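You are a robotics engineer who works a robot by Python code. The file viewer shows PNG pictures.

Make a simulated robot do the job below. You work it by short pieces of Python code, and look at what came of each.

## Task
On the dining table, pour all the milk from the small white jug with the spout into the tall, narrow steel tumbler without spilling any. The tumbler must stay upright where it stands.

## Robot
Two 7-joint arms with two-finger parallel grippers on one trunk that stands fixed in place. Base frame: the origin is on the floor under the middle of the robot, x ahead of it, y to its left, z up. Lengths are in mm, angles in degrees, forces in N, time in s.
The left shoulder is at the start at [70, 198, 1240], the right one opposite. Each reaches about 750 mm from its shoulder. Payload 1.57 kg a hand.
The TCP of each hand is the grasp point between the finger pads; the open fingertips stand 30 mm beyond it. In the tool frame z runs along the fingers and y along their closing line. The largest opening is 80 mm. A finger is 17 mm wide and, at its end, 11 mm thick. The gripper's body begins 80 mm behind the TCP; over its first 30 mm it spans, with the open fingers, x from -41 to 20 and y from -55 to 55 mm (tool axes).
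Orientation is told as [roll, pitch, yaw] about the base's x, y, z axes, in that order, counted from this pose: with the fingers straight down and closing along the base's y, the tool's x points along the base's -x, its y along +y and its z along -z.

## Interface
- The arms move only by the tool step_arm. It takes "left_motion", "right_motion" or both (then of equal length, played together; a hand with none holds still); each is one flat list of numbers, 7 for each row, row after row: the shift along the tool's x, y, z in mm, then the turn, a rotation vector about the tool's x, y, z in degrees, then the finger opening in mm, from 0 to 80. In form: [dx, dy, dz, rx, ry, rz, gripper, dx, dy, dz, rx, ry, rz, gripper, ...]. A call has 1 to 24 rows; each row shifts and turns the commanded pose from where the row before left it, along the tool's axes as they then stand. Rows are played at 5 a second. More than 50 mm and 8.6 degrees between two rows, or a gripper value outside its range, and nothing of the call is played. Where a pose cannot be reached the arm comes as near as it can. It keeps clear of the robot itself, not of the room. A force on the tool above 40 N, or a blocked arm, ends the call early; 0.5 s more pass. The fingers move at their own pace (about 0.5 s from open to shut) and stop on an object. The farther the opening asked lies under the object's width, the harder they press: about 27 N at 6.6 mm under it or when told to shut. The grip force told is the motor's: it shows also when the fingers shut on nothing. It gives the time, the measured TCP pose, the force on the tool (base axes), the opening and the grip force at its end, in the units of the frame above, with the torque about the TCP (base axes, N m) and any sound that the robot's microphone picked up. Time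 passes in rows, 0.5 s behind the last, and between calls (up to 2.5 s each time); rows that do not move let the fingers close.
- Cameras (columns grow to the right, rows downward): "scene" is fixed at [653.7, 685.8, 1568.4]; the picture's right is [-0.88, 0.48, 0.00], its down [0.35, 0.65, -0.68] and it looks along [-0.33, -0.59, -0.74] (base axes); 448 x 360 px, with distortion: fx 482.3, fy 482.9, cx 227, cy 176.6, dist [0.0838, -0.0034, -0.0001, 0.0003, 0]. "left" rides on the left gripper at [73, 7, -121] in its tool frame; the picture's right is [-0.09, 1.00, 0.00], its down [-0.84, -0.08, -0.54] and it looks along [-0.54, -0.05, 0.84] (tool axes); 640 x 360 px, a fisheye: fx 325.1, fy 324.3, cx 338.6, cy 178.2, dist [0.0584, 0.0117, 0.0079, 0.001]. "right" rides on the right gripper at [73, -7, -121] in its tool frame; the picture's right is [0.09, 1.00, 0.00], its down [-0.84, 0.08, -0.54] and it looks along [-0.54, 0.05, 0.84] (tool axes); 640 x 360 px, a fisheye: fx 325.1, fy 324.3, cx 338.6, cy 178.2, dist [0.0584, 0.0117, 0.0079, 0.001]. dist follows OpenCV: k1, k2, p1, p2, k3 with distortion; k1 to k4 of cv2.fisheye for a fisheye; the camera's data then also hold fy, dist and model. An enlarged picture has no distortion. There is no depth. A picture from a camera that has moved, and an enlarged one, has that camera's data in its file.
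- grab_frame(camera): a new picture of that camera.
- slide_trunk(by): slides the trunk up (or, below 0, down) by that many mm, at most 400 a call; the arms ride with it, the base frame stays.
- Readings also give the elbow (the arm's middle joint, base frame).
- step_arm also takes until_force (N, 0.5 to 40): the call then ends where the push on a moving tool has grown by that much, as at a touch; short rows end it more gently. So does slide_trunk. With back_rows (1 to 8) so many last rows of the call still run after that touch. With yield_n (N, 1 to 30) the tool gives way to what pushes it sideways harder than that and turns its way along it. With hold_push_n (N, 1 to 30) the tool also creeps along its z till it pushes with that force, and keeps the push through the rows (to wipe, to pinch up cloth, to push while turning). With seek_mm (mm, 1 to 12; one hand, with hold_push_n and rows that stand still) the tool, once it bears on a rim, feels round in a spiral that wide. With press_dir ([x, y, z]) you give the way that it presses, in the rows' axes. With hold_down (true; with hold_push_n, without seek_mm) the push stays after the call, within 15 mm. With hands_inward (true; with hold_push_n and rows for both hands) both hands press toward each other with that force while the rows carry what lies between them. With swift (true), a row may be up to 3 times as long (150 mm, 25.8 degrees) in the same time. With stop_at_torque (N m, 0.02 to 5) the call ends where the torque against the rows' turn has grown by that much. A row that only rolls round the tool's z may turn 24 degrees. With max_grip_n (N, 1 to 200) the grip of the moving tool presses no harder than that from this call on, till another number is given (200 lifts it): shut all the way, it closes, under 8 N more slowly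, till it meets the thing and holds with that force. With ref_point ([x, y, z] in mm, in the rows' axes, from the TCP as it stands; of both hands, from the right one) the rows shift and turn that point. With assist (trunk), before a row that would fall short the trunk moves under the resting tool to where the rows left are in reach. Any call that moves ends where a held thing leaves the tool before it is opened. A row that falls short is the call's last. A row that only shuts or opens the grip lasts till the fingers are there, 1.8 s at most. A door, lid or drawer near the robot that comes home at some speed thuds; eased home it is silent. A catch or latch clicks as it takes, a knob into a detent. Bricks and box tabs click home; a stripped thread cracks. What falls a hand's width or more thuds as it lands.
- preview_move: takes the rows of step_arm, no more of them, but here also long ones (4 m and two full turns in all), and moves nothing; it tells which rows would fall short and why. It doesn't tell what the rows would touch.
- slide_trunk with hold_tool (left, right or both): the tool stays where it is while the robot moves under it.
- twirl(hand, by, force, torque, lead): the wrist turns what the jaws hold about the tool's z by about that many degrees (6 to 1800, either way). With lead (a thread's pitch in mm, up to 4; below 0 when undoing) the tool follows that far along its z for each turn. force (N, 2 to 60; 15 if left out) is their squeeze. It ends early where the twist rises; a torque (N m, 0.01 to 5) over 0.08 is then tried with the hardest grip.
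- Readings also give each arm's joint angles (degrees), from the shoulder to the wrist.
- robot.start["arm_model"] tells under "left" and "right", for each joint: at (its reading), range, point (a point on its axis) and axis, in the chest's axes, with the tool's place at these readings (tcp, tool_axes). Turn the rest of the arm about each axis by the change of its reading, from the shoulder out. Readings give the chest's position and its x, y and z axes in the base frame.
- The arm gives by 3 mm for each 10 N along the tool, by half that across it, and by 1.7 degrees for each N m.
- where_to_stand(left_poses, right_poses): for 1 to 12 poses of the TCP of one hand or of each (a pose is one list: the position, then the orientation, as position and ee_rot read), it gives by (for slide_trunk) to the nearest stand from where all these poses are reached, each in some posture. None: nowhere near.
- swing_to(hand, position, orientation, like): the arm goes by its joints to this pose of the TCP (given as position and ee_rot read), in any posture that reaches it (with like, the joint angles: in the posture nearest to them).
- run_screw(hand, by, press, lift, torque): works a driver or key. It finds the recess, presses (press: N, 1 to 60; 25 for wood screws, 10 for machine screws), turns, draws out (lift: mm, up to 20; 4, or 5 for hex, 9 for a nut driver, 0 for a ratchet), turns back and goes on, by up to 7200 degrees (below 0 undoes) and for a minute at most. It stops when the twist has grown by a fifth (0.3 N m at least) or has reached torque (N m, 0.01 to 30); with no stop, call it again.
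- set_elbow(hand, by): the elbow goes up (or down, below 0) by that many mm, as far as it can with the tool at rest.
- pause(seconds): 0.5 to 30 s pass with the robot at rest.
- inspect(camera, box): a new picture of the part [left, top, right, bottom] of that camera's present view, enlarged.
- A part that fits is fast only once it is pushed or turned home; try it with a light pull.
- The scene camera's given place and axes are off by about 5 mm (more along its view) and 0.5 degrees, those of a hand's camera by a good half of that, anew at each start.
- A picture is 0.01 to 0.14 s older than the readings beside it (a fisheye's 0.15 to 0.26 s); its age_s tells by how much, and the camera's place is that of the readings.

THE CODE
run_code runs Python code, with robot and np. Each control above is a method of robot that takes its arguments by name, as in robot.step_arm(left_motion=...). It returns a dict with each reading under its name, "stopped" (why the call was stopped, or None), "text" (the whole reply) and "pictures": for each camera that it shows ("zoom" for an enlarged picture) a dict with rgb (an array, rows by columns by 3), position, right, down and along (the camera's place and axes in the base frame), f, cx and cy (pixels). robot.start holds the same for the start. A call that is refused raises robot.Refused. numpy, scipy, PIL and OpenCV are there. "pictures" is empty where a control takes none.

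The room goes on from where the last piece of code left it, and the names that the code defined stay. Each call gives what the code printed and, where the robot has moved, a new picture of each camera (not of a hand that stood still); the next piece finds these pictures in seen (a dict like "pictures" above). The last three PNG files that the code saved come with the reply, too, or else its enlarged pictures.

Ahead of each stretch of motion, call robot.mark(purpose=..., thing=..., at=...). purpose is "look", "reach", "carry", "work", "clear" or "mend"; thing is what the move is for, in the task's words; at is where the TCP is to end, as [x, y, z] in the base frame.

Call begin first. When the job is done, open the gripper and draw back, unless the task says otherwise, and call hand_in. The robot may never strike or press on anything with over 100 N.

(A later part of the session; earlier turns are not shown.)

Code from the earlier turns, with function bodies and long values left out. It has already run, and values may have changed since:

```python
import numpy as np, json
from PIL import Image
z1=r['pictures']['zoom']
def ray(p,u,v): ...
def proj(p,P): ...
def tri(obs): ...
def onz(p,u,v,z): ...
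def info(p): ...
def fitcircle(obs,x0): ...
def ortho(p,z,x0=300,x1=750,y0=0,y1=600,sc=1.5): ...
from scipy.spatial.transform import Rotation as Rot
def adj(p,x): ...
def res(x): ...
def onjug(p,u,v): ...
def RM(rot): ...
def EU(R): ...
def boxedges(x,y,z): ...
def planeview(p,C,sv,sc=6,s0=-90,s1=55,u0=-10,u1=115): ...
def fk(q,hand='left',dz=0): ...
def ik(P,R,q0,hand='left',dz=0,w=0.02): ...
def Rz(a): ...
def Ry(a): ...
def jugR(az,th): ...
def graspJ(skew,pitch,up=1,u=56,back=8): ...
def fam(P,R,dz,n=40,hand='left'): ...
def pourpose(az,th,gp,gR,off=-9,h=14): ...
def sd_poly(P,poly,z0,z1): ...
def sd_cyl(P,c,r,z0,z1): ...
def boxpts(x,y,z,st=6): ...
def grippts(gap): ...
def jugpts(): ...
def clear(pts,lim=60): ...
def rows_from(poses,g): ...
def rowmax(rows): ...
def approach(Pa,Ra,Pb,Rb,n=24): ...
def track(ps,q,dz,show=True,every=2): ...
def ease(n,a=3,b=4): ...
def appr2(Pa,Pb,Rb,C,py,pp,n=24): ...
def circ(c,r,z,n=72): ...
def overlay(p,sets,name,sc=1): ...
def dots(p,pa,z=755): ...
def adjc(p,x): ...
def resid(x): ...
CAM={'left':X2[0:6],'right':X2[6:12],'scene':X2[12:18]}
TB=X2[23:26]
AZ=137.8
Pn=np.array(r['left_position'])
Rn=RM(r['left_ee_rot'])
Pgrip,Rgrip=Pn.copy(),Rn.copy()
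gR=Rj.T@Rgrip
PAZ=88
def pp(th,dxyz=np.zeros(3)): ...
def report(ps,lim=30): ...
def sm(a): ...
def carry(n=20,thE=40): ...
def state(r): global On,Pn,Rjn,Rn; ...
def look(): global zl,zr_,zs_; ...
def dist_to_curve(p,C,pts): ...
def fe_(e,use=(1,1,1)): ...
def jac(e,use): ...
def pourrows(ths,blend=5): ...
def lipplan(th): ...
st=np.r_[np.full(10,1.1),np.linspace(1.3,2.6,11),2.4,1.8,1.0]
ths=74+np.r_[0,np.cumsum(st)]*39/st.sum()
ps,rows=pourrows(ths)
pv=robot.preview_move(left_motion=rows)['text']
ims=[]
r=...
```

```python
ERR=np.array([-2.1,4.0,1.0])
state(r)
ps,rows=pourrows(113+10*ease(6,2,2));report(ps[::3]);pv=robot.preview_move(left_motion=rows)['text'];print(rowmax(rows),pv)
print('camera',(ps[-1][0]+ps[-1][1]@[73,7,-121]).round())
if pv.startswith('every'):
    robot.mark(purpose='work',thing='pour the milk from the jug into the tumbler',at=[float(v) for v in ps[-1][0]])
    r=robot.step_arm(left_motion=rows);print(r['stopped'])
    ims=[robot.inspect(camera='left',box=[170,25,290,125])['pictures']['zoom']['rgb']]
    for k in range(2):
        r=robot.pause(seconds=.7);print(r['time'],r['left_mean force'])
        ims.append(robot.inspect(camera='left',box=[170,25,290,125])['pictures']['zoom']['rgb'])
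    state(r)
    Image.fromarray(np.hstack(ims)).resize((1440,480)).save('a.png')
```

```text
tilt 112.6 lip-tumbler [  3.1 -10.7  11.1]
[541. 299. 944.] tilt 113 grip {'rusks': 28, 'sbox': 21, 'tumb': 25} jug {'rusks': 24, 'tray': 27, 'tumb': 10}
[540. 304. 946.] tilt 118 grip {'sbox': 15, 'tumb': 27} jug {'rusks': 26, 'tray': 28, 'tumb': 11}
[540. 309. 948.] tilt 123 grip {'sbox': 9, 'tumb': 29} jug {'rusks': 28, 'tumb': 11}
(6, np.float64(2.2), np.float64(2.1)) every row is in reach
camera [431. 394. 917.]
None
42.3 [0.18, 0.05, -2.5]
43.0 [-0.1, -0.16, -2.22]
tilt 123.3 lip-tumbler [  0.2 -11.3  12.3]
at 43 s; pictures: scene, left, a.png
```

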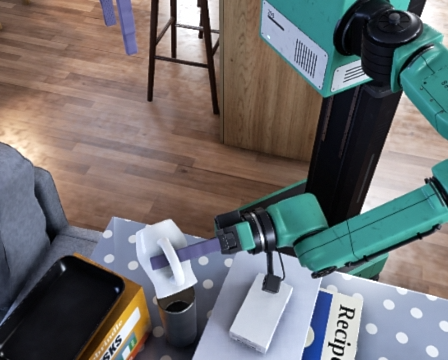

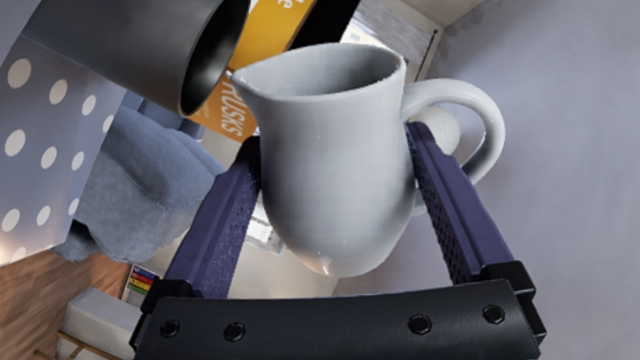

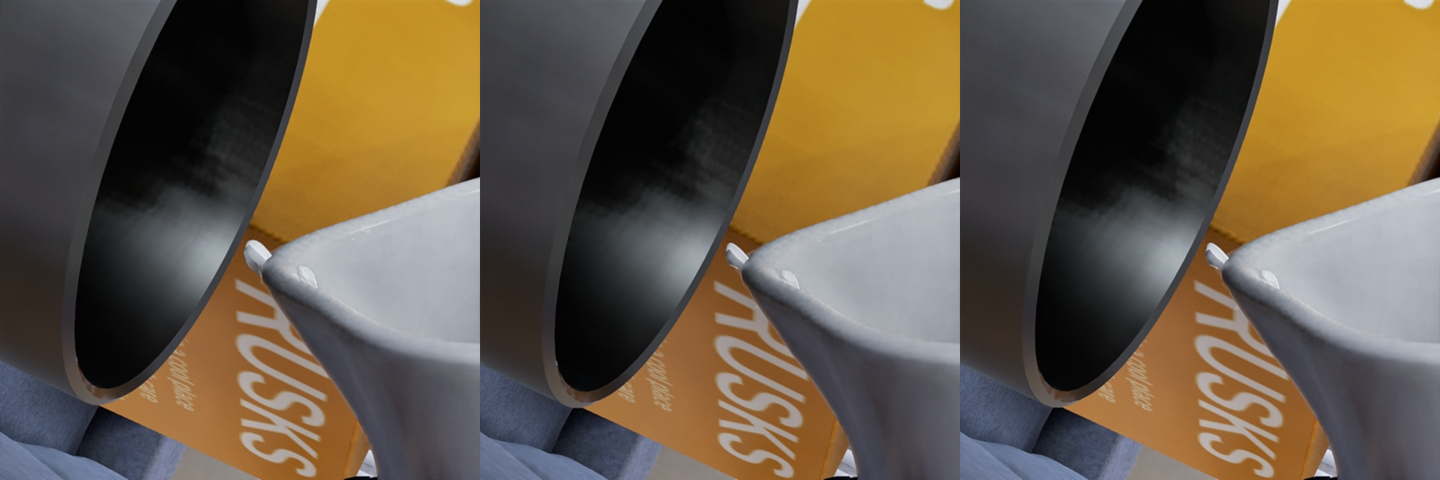

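```python
ERR=np.array([-2.1,4.5,0.0])
ps,rows=pourrows(123-81*ease(18,3,4));report(ps[::3]);pv=robot.preview_move(left_motion=rows)['text'];print(rowmax(rows),pv)
if pv.startswith('every'):
    robot.mark(purpose='work',thing='pour the milk from the jug into the tumbler',at=[float(v) for v in ps[-1][0]])
    r=robot.step_arm(left_motion=rows);print(r['text']);state(r);look()
    zz=robot.inspect(camera='scene',box=[130,222,195,287])['pictures']['zoom'];Image.fromarray(zz['rgb']).resize((896,716),Image.LANCZOS).save('c.png')
```

```text
[538. 309. 949.] tilt 123 grip {'sbox': 9} jug {'rusks': 29, 'tumb': 12}
[539. 297. 945.] tilt 113 grip {'sbox': 22, 'tumb': 27} jug {'rusks': 26, 'tumb': 12}
[539. 282. 936.] tilt 97 grip {'sbox': 29, 'tumb': 23} jug {'rusks': 22, 'tumb': 12}
[538. 271. 924.] tilt 81 grip {'tumb': 20} jug {'rusks': 20, 'tray': 29, 'tumb': 12}
[538. 263. 912.] tilt 66 grip {'rusks': 29, 'tumb': 15} jug {'rusks': 20, 'tray': 27, 'tumb': 15}
[538. 256. 902.] tilt 50 grip {'rusks': 27, 'wbox': 20, 'tumb': 12} jug {'rusks': 22, 'tumb': 18}
[538. 251. 899.] tilt 42 grip {'rusks': 28, 'wbox': 18, 'tumb': 13} jug {'rusks': 26, 'tumb': 22}
(18, np.float64(6.1), np.float64(5.3)) every row is in reach
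time: 47.1
left_position: [537.1, 250.0, 897.9]
left_ee_rot: [77.6, 46.9, -100.5]
left_wrist_force: [0.3, 0.6, -1.6]
left_ft_torque: [0.06, 0.0, -0.01]
left_finger_gap: 71.9
left_gripper_force: 26.5
left_joint angles: [77.0, 76.1, -119.2, 113.5, -46.4, -49.0, -6.1]
left_elbow: [144.9, 434.5, 1065.2]
right_position: [472.3, 8.4, 1156.4]
right_ee_rot: [0.0, 0.0, 0.0]
right_wrist_force: [0.4, -0.7, 0.1]
right_ft_torque: [0.06, 0.02, 0.01]
right_finger_gap: 80.2
right_gripper_force: 0.0
right_joint angles: [122.8, 2.1, -80.9, 56.5, 113.9, -115.2, 62.4]
right_elbow: [277.8, -179.0, 1234.0]
left joints allow a turn about the tool's z of: [170.0, -180.0]
trunk travel left (down, up): [-670.0, 270.0]
chest position: [3.5, 0.5, 1096.9]
chest axes: [[1.0, 0.0, -0.0029], [0.0, 1.0, -0.0013], [0.0029, 0.0013, 1.0]]
tilt 42.1 lip-tumbler [  0.7 -25.5  25.4]
at 47 s; pictures: scene, left, a.png, b.png, c.png
```

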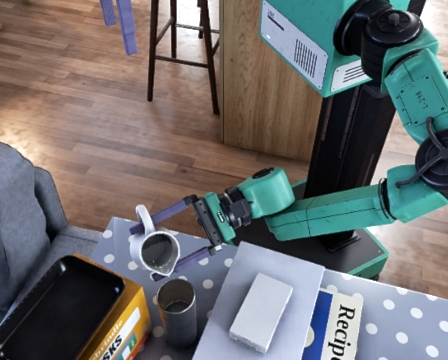

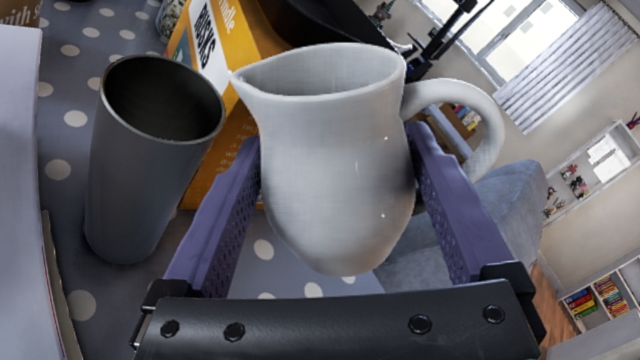

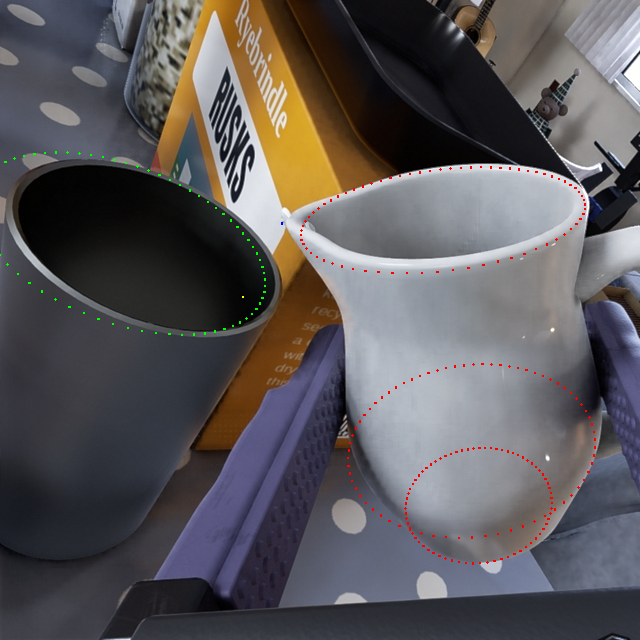

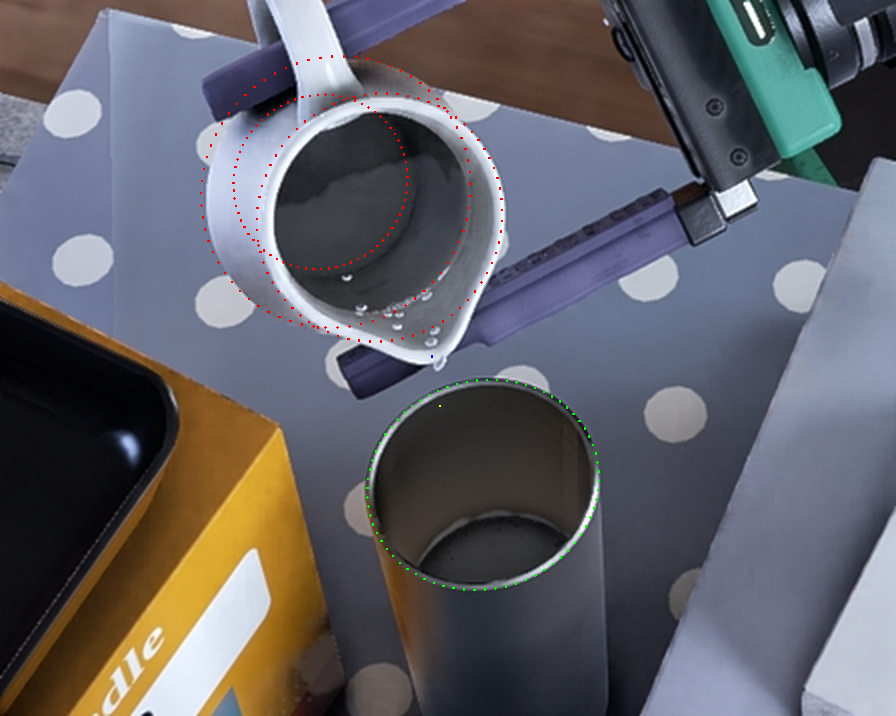

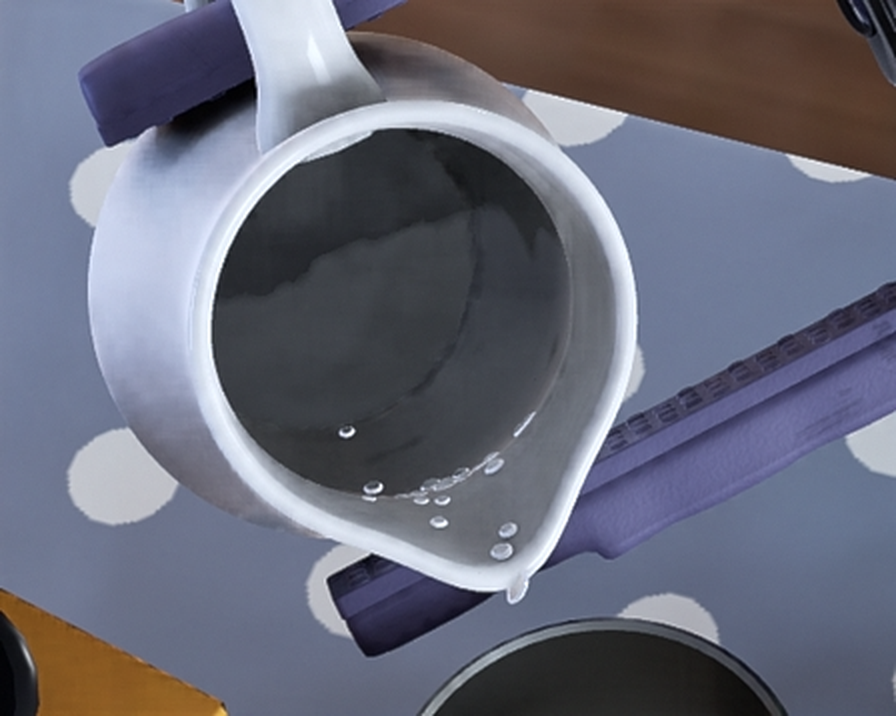

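```python
n=18;Pe=Pgrip+[1,1.5,8];C1=Pn+[-3,-65,0];C2=Pe+[0,0,50];ps=[]
dR=Rot.from_matrix(Rn@(jugR(PAZ,42)@gR).T).as_rotvec()
for tt in np.linspace(0,1,n+1):
    a=sm(tt);P=(1-a)**3*Pn+3*a*(1-a)**2*C1+3*a*a*(1-a)*C2+a**3*Pe
    ps.append((P,Rot.from_rotvec(dR*(1-a)).as_matrix()@jugR(PAZ+(AZ-PAZ)*sm((tt-.1)/.8),42*(1-sm(tt/.7)))@gR))
rows=rows_from(ps,55);report(ps[::3])
pv=robot.preview_move(left_motion=rows_from(ps+[(Pe-[0,0,10],Rgrip),(Pe-[0,0,8]-40*Rgrip[:,2],Rgrip),(Pe-[0,0,8]-75*Rgrip[:,2],Rgrip)],55))['text'];print(rowmax(rows),pv)
if pv.startswith('every'):
    robot.mark(purpose='carry',thing='small white jug',at=[float(v) for v in Pe-[0,0,8]])
    r=robot.step_arm(left_motion=rows);state(r);print(r['stopped'],r['left_position'],r['left_joint angles'])
    if r['stopped'] is None and np.linalg.norm(Pn-Pe)<4:
        dn=list(Rn.T@[0,0,-1.6])+[0,0,0,55]
        r=robot.step_arm(left_motion=[float(v) for v in dn]*8,until_force=2.5);print(r['text']);state(r)
    z=robot.inspect(camera='left',box=[190,0,550,300])['pictures']['zoom']
    z=robot.inspect(camera='scene',box=[100,175,200,265])['pictures']['zoom']
```

```text
[537. 250. 898.] tilt 42 grip {'rusks': 29, 'wbox': 18, 'tumb': 15} jug {'rusks': 26, 'tumb': 22}
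[536. 236. 897.] tilt 36 grip {'wbox': 29, 'tumb': 26} jug {}
[531. 203. 891.] tilt 23 grip {} jug {}
[523. 169. 873.] tilt 8 grip {} jug {}
[514. 146. 847.] tilt 0 grip {} jug {}
[511. 137. 822.] tilt 0 grip {} jug {'table': 19}
[510. 136. 811.] tilt 0 grip {} jug {'table': 8}
(18, np.float64(13.4), np.float64(6.9)) every row is in reach
tilt 0.3 lip-tumbler [ -57.4 -163.3  -23.3]
None [513.8, 137.4, 810.8] [39.4, 7.3, -84.5, 64.0, -30.4, -112.5, -63.6]
time: 53.3
left_position: [512.0, 138.1, 804.1]
left_ee_rot: [1.4, 84.5, -125.2]
left_wrist_force: [1.5, 0.5, -0.1]
left_ft_torque: [0.08, 0.0, 0.0]
left_finger_gap: 71.9
left_gripper_force: 26.2
left_joint angles: [37.7, 6.5, -82.8, 62.1, -32.6, -111.2, -63.4]
left_elbow: [225.6, 198.8, 900.5]
right_position: [472.4, 5.6, 1156.0]
right_ee_rot: [0.0, 0.0, 0.0]
right_wrist_force: [-0.5, -1.0, 0.3]
right_ft_torque: [0.0, 0.02, 0.01]
right_finger_gap: 80.2
right_gripper_force: 0.0
right_joint angles: [122.8, 2.1, -80.9, 56.6, 113.9, -115.2, 62.5]
right_elbow: [277.7, -181.2, 1236.3]
left joints allow a turn about the tool's z of: [110.0, -240.0]
trunk travel left (down, up): [-671.0, 269.0]
chest position: [3.0, -0.2, 1096.3]
chest axes: [[1.0, 0.0, -0.003], [0.0, 1.0, -0.0002], [0.003, 0.0002, 1.0]]
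stopped in row 7 (left hand): the force on the tool changed by as much as was asked; the commanded pose now lies on the row's line, as far along as the tool got
tilt 0.3 lip-tumbler [ -59.2 -162.6  -30. ]
at 53 s; pictures: scene, left, 123_zoom.png, 124_zoom.png
```

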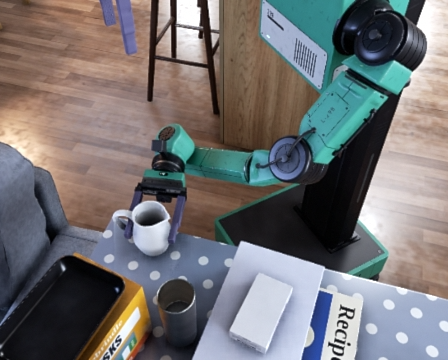

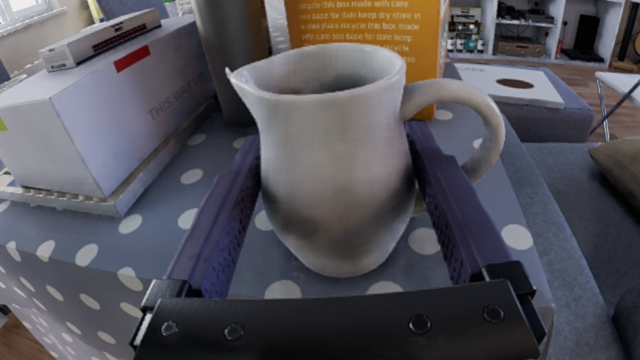

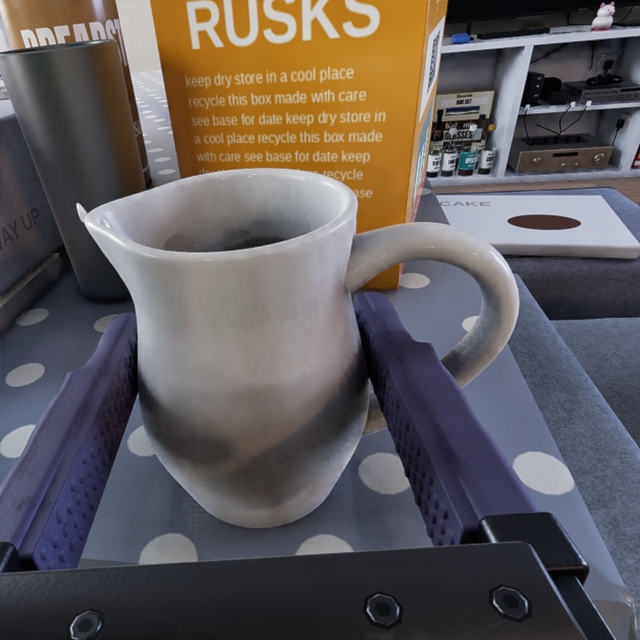

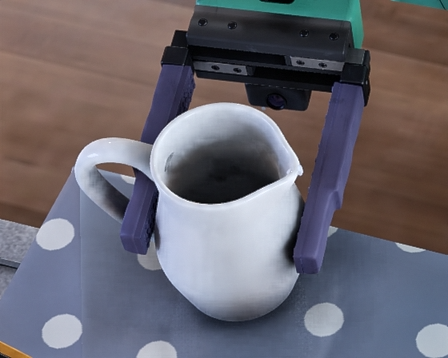

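```python
def withdraw(L,yaw,n=14):
    ps=[]
    for a in ease(n,6,3):
        d=a*L;b=sm((d-45)/(L-45))
        ps.append((Pn-d*Rn[:,2]+[0,0,8*b],Rz(yaw*b)@Rn))
    return ps
for L,yaw in[(100,0),(100,-8),(100,-15),(85,-10)]:
    ps=withdraw(L,yaw);rows=[0,0,0,0,0,0,80]*3+rows_from(ps,80)
    pv=robot.preview_move(left_motion=rows)['text'];print(L,yaw,rowmax(rows),pv)
    if pv.startswith('every'):break
if pv.startswith('every'):
    robot.mark(purpose='clear',thing='small white jug',at=[float(v) for v in ps[-1][0]])
    r=robot.step_arm(left_motion=rows);print(r['text'])
    za=robot.inspect(camera='scene',box=[90,180,230,360])['pictures']['zoom']
    zb=robot.inspect(camera='right',box=[370,20,590,190])['pictures']['zoom']
    zc=robot.inspect(camera='left',box=[170,0,480,240])['pictures']['zoom']
    Image.fromarray(np.hstack([z1['rgb'],za['rgb']])).resize((1568,626),Image.LANCZOS).save('a.png')
    overlay(adjc(zb,CAM['right']),[(circ(TB,29.8,TB[2]),'lime')],'b.png',2);Image.fromarray(zc['rgb']).save('c.png')
```

```text
100 0 (17, np.float64(9.9), np.float64(0.0)) left hand would fall short: row 16 (row 16: the arm would meet the robot's body; short by 5.0 mm and 0.0 degrees; the last pose is in reach with the trunk moved by -600.0 mm; with assist the robot looks for a place from which the rows are in reach)
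100 -8 (17, np.float64(9.9), np.float64(2.0)) every row is in reach
time: 57.3
left_position: [454.6, 55.7, 822.7]
left_ee_rot: [1.4, 84.4, -132.6]
left_wrist_force: [-0.6, 0.5, 0.0]
left_ft_torque: [0.0, 0.02, 0.01]
left_finger_gap: 80.3
left_gripper_force: 0.1
left_joint angles: [20.5, -3.8, -68.8, 67.1, -62.2, -108.4, -76.0]
left_elbow: [164.7, 155.8, 869.4]
right_position: [471.4, 5.9, 1156.8]
right_ee_rot: [0.0, 0.0, 0.0]
right_wrist_force: [0.7, -0.3, 0.5]
right_ft_torque: [-0.02, 0.0, 0.02]
right_finger_gap: 80.2
right_gripper_force: 0.0
right_joint angles: [122.8, 2.0, -81.0, 56.3, 113.9, -115.3, 62.3]
right_elbow: [279.7, -180.2, 1235.4]
left joints allow a turn about the tool's z of: [100.0, -90.0]
trunk travel left (down, up): [-671.0, 269.0]
chest position: [2.4, -0.6, 1096.0]
chest axes: [[1.0, 0.0, -0.0024], [0.0, 1.0, 0.0002], [0.0024, -0.0002, 1.0]]
at 57 s; pictures: scene, left, a.png, b.png, c.png
```

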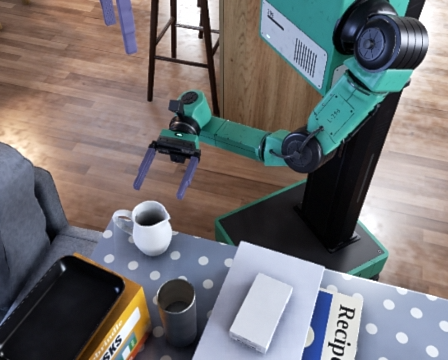

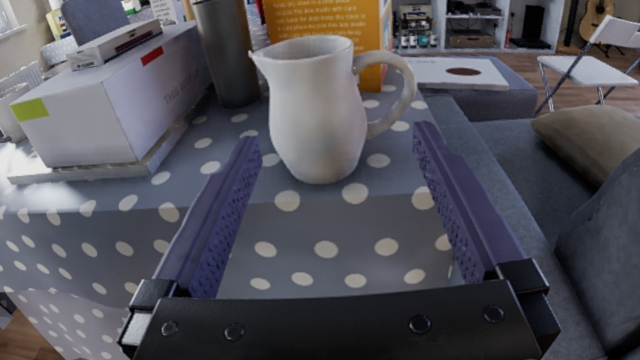

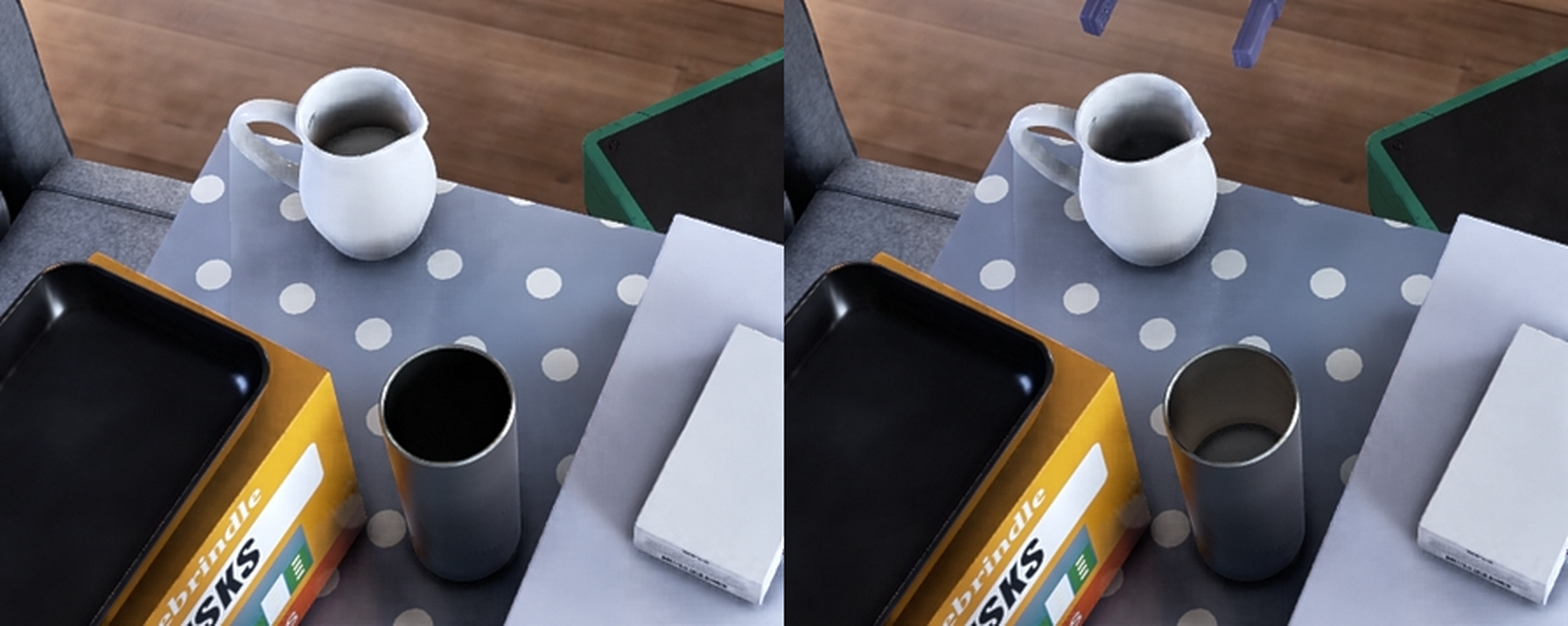

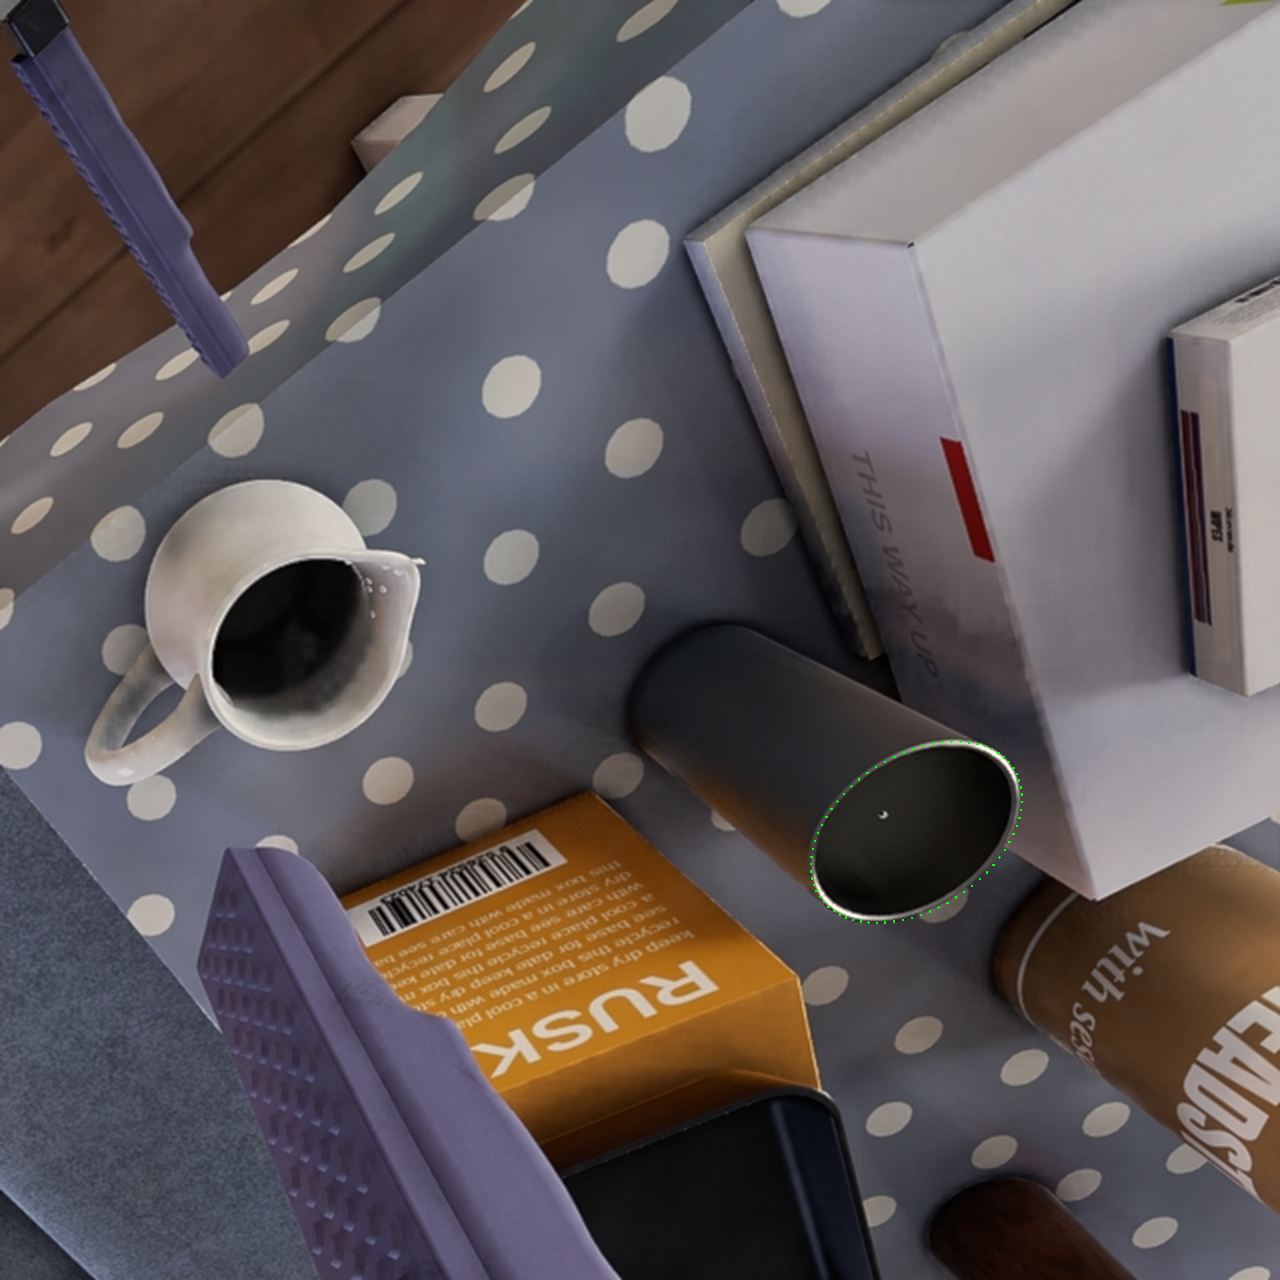

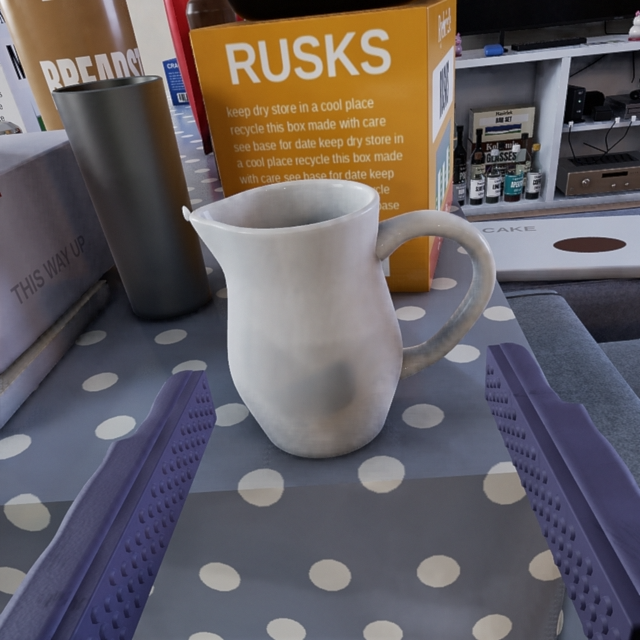

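Request:
hand_in()

```text
Handed in.
```

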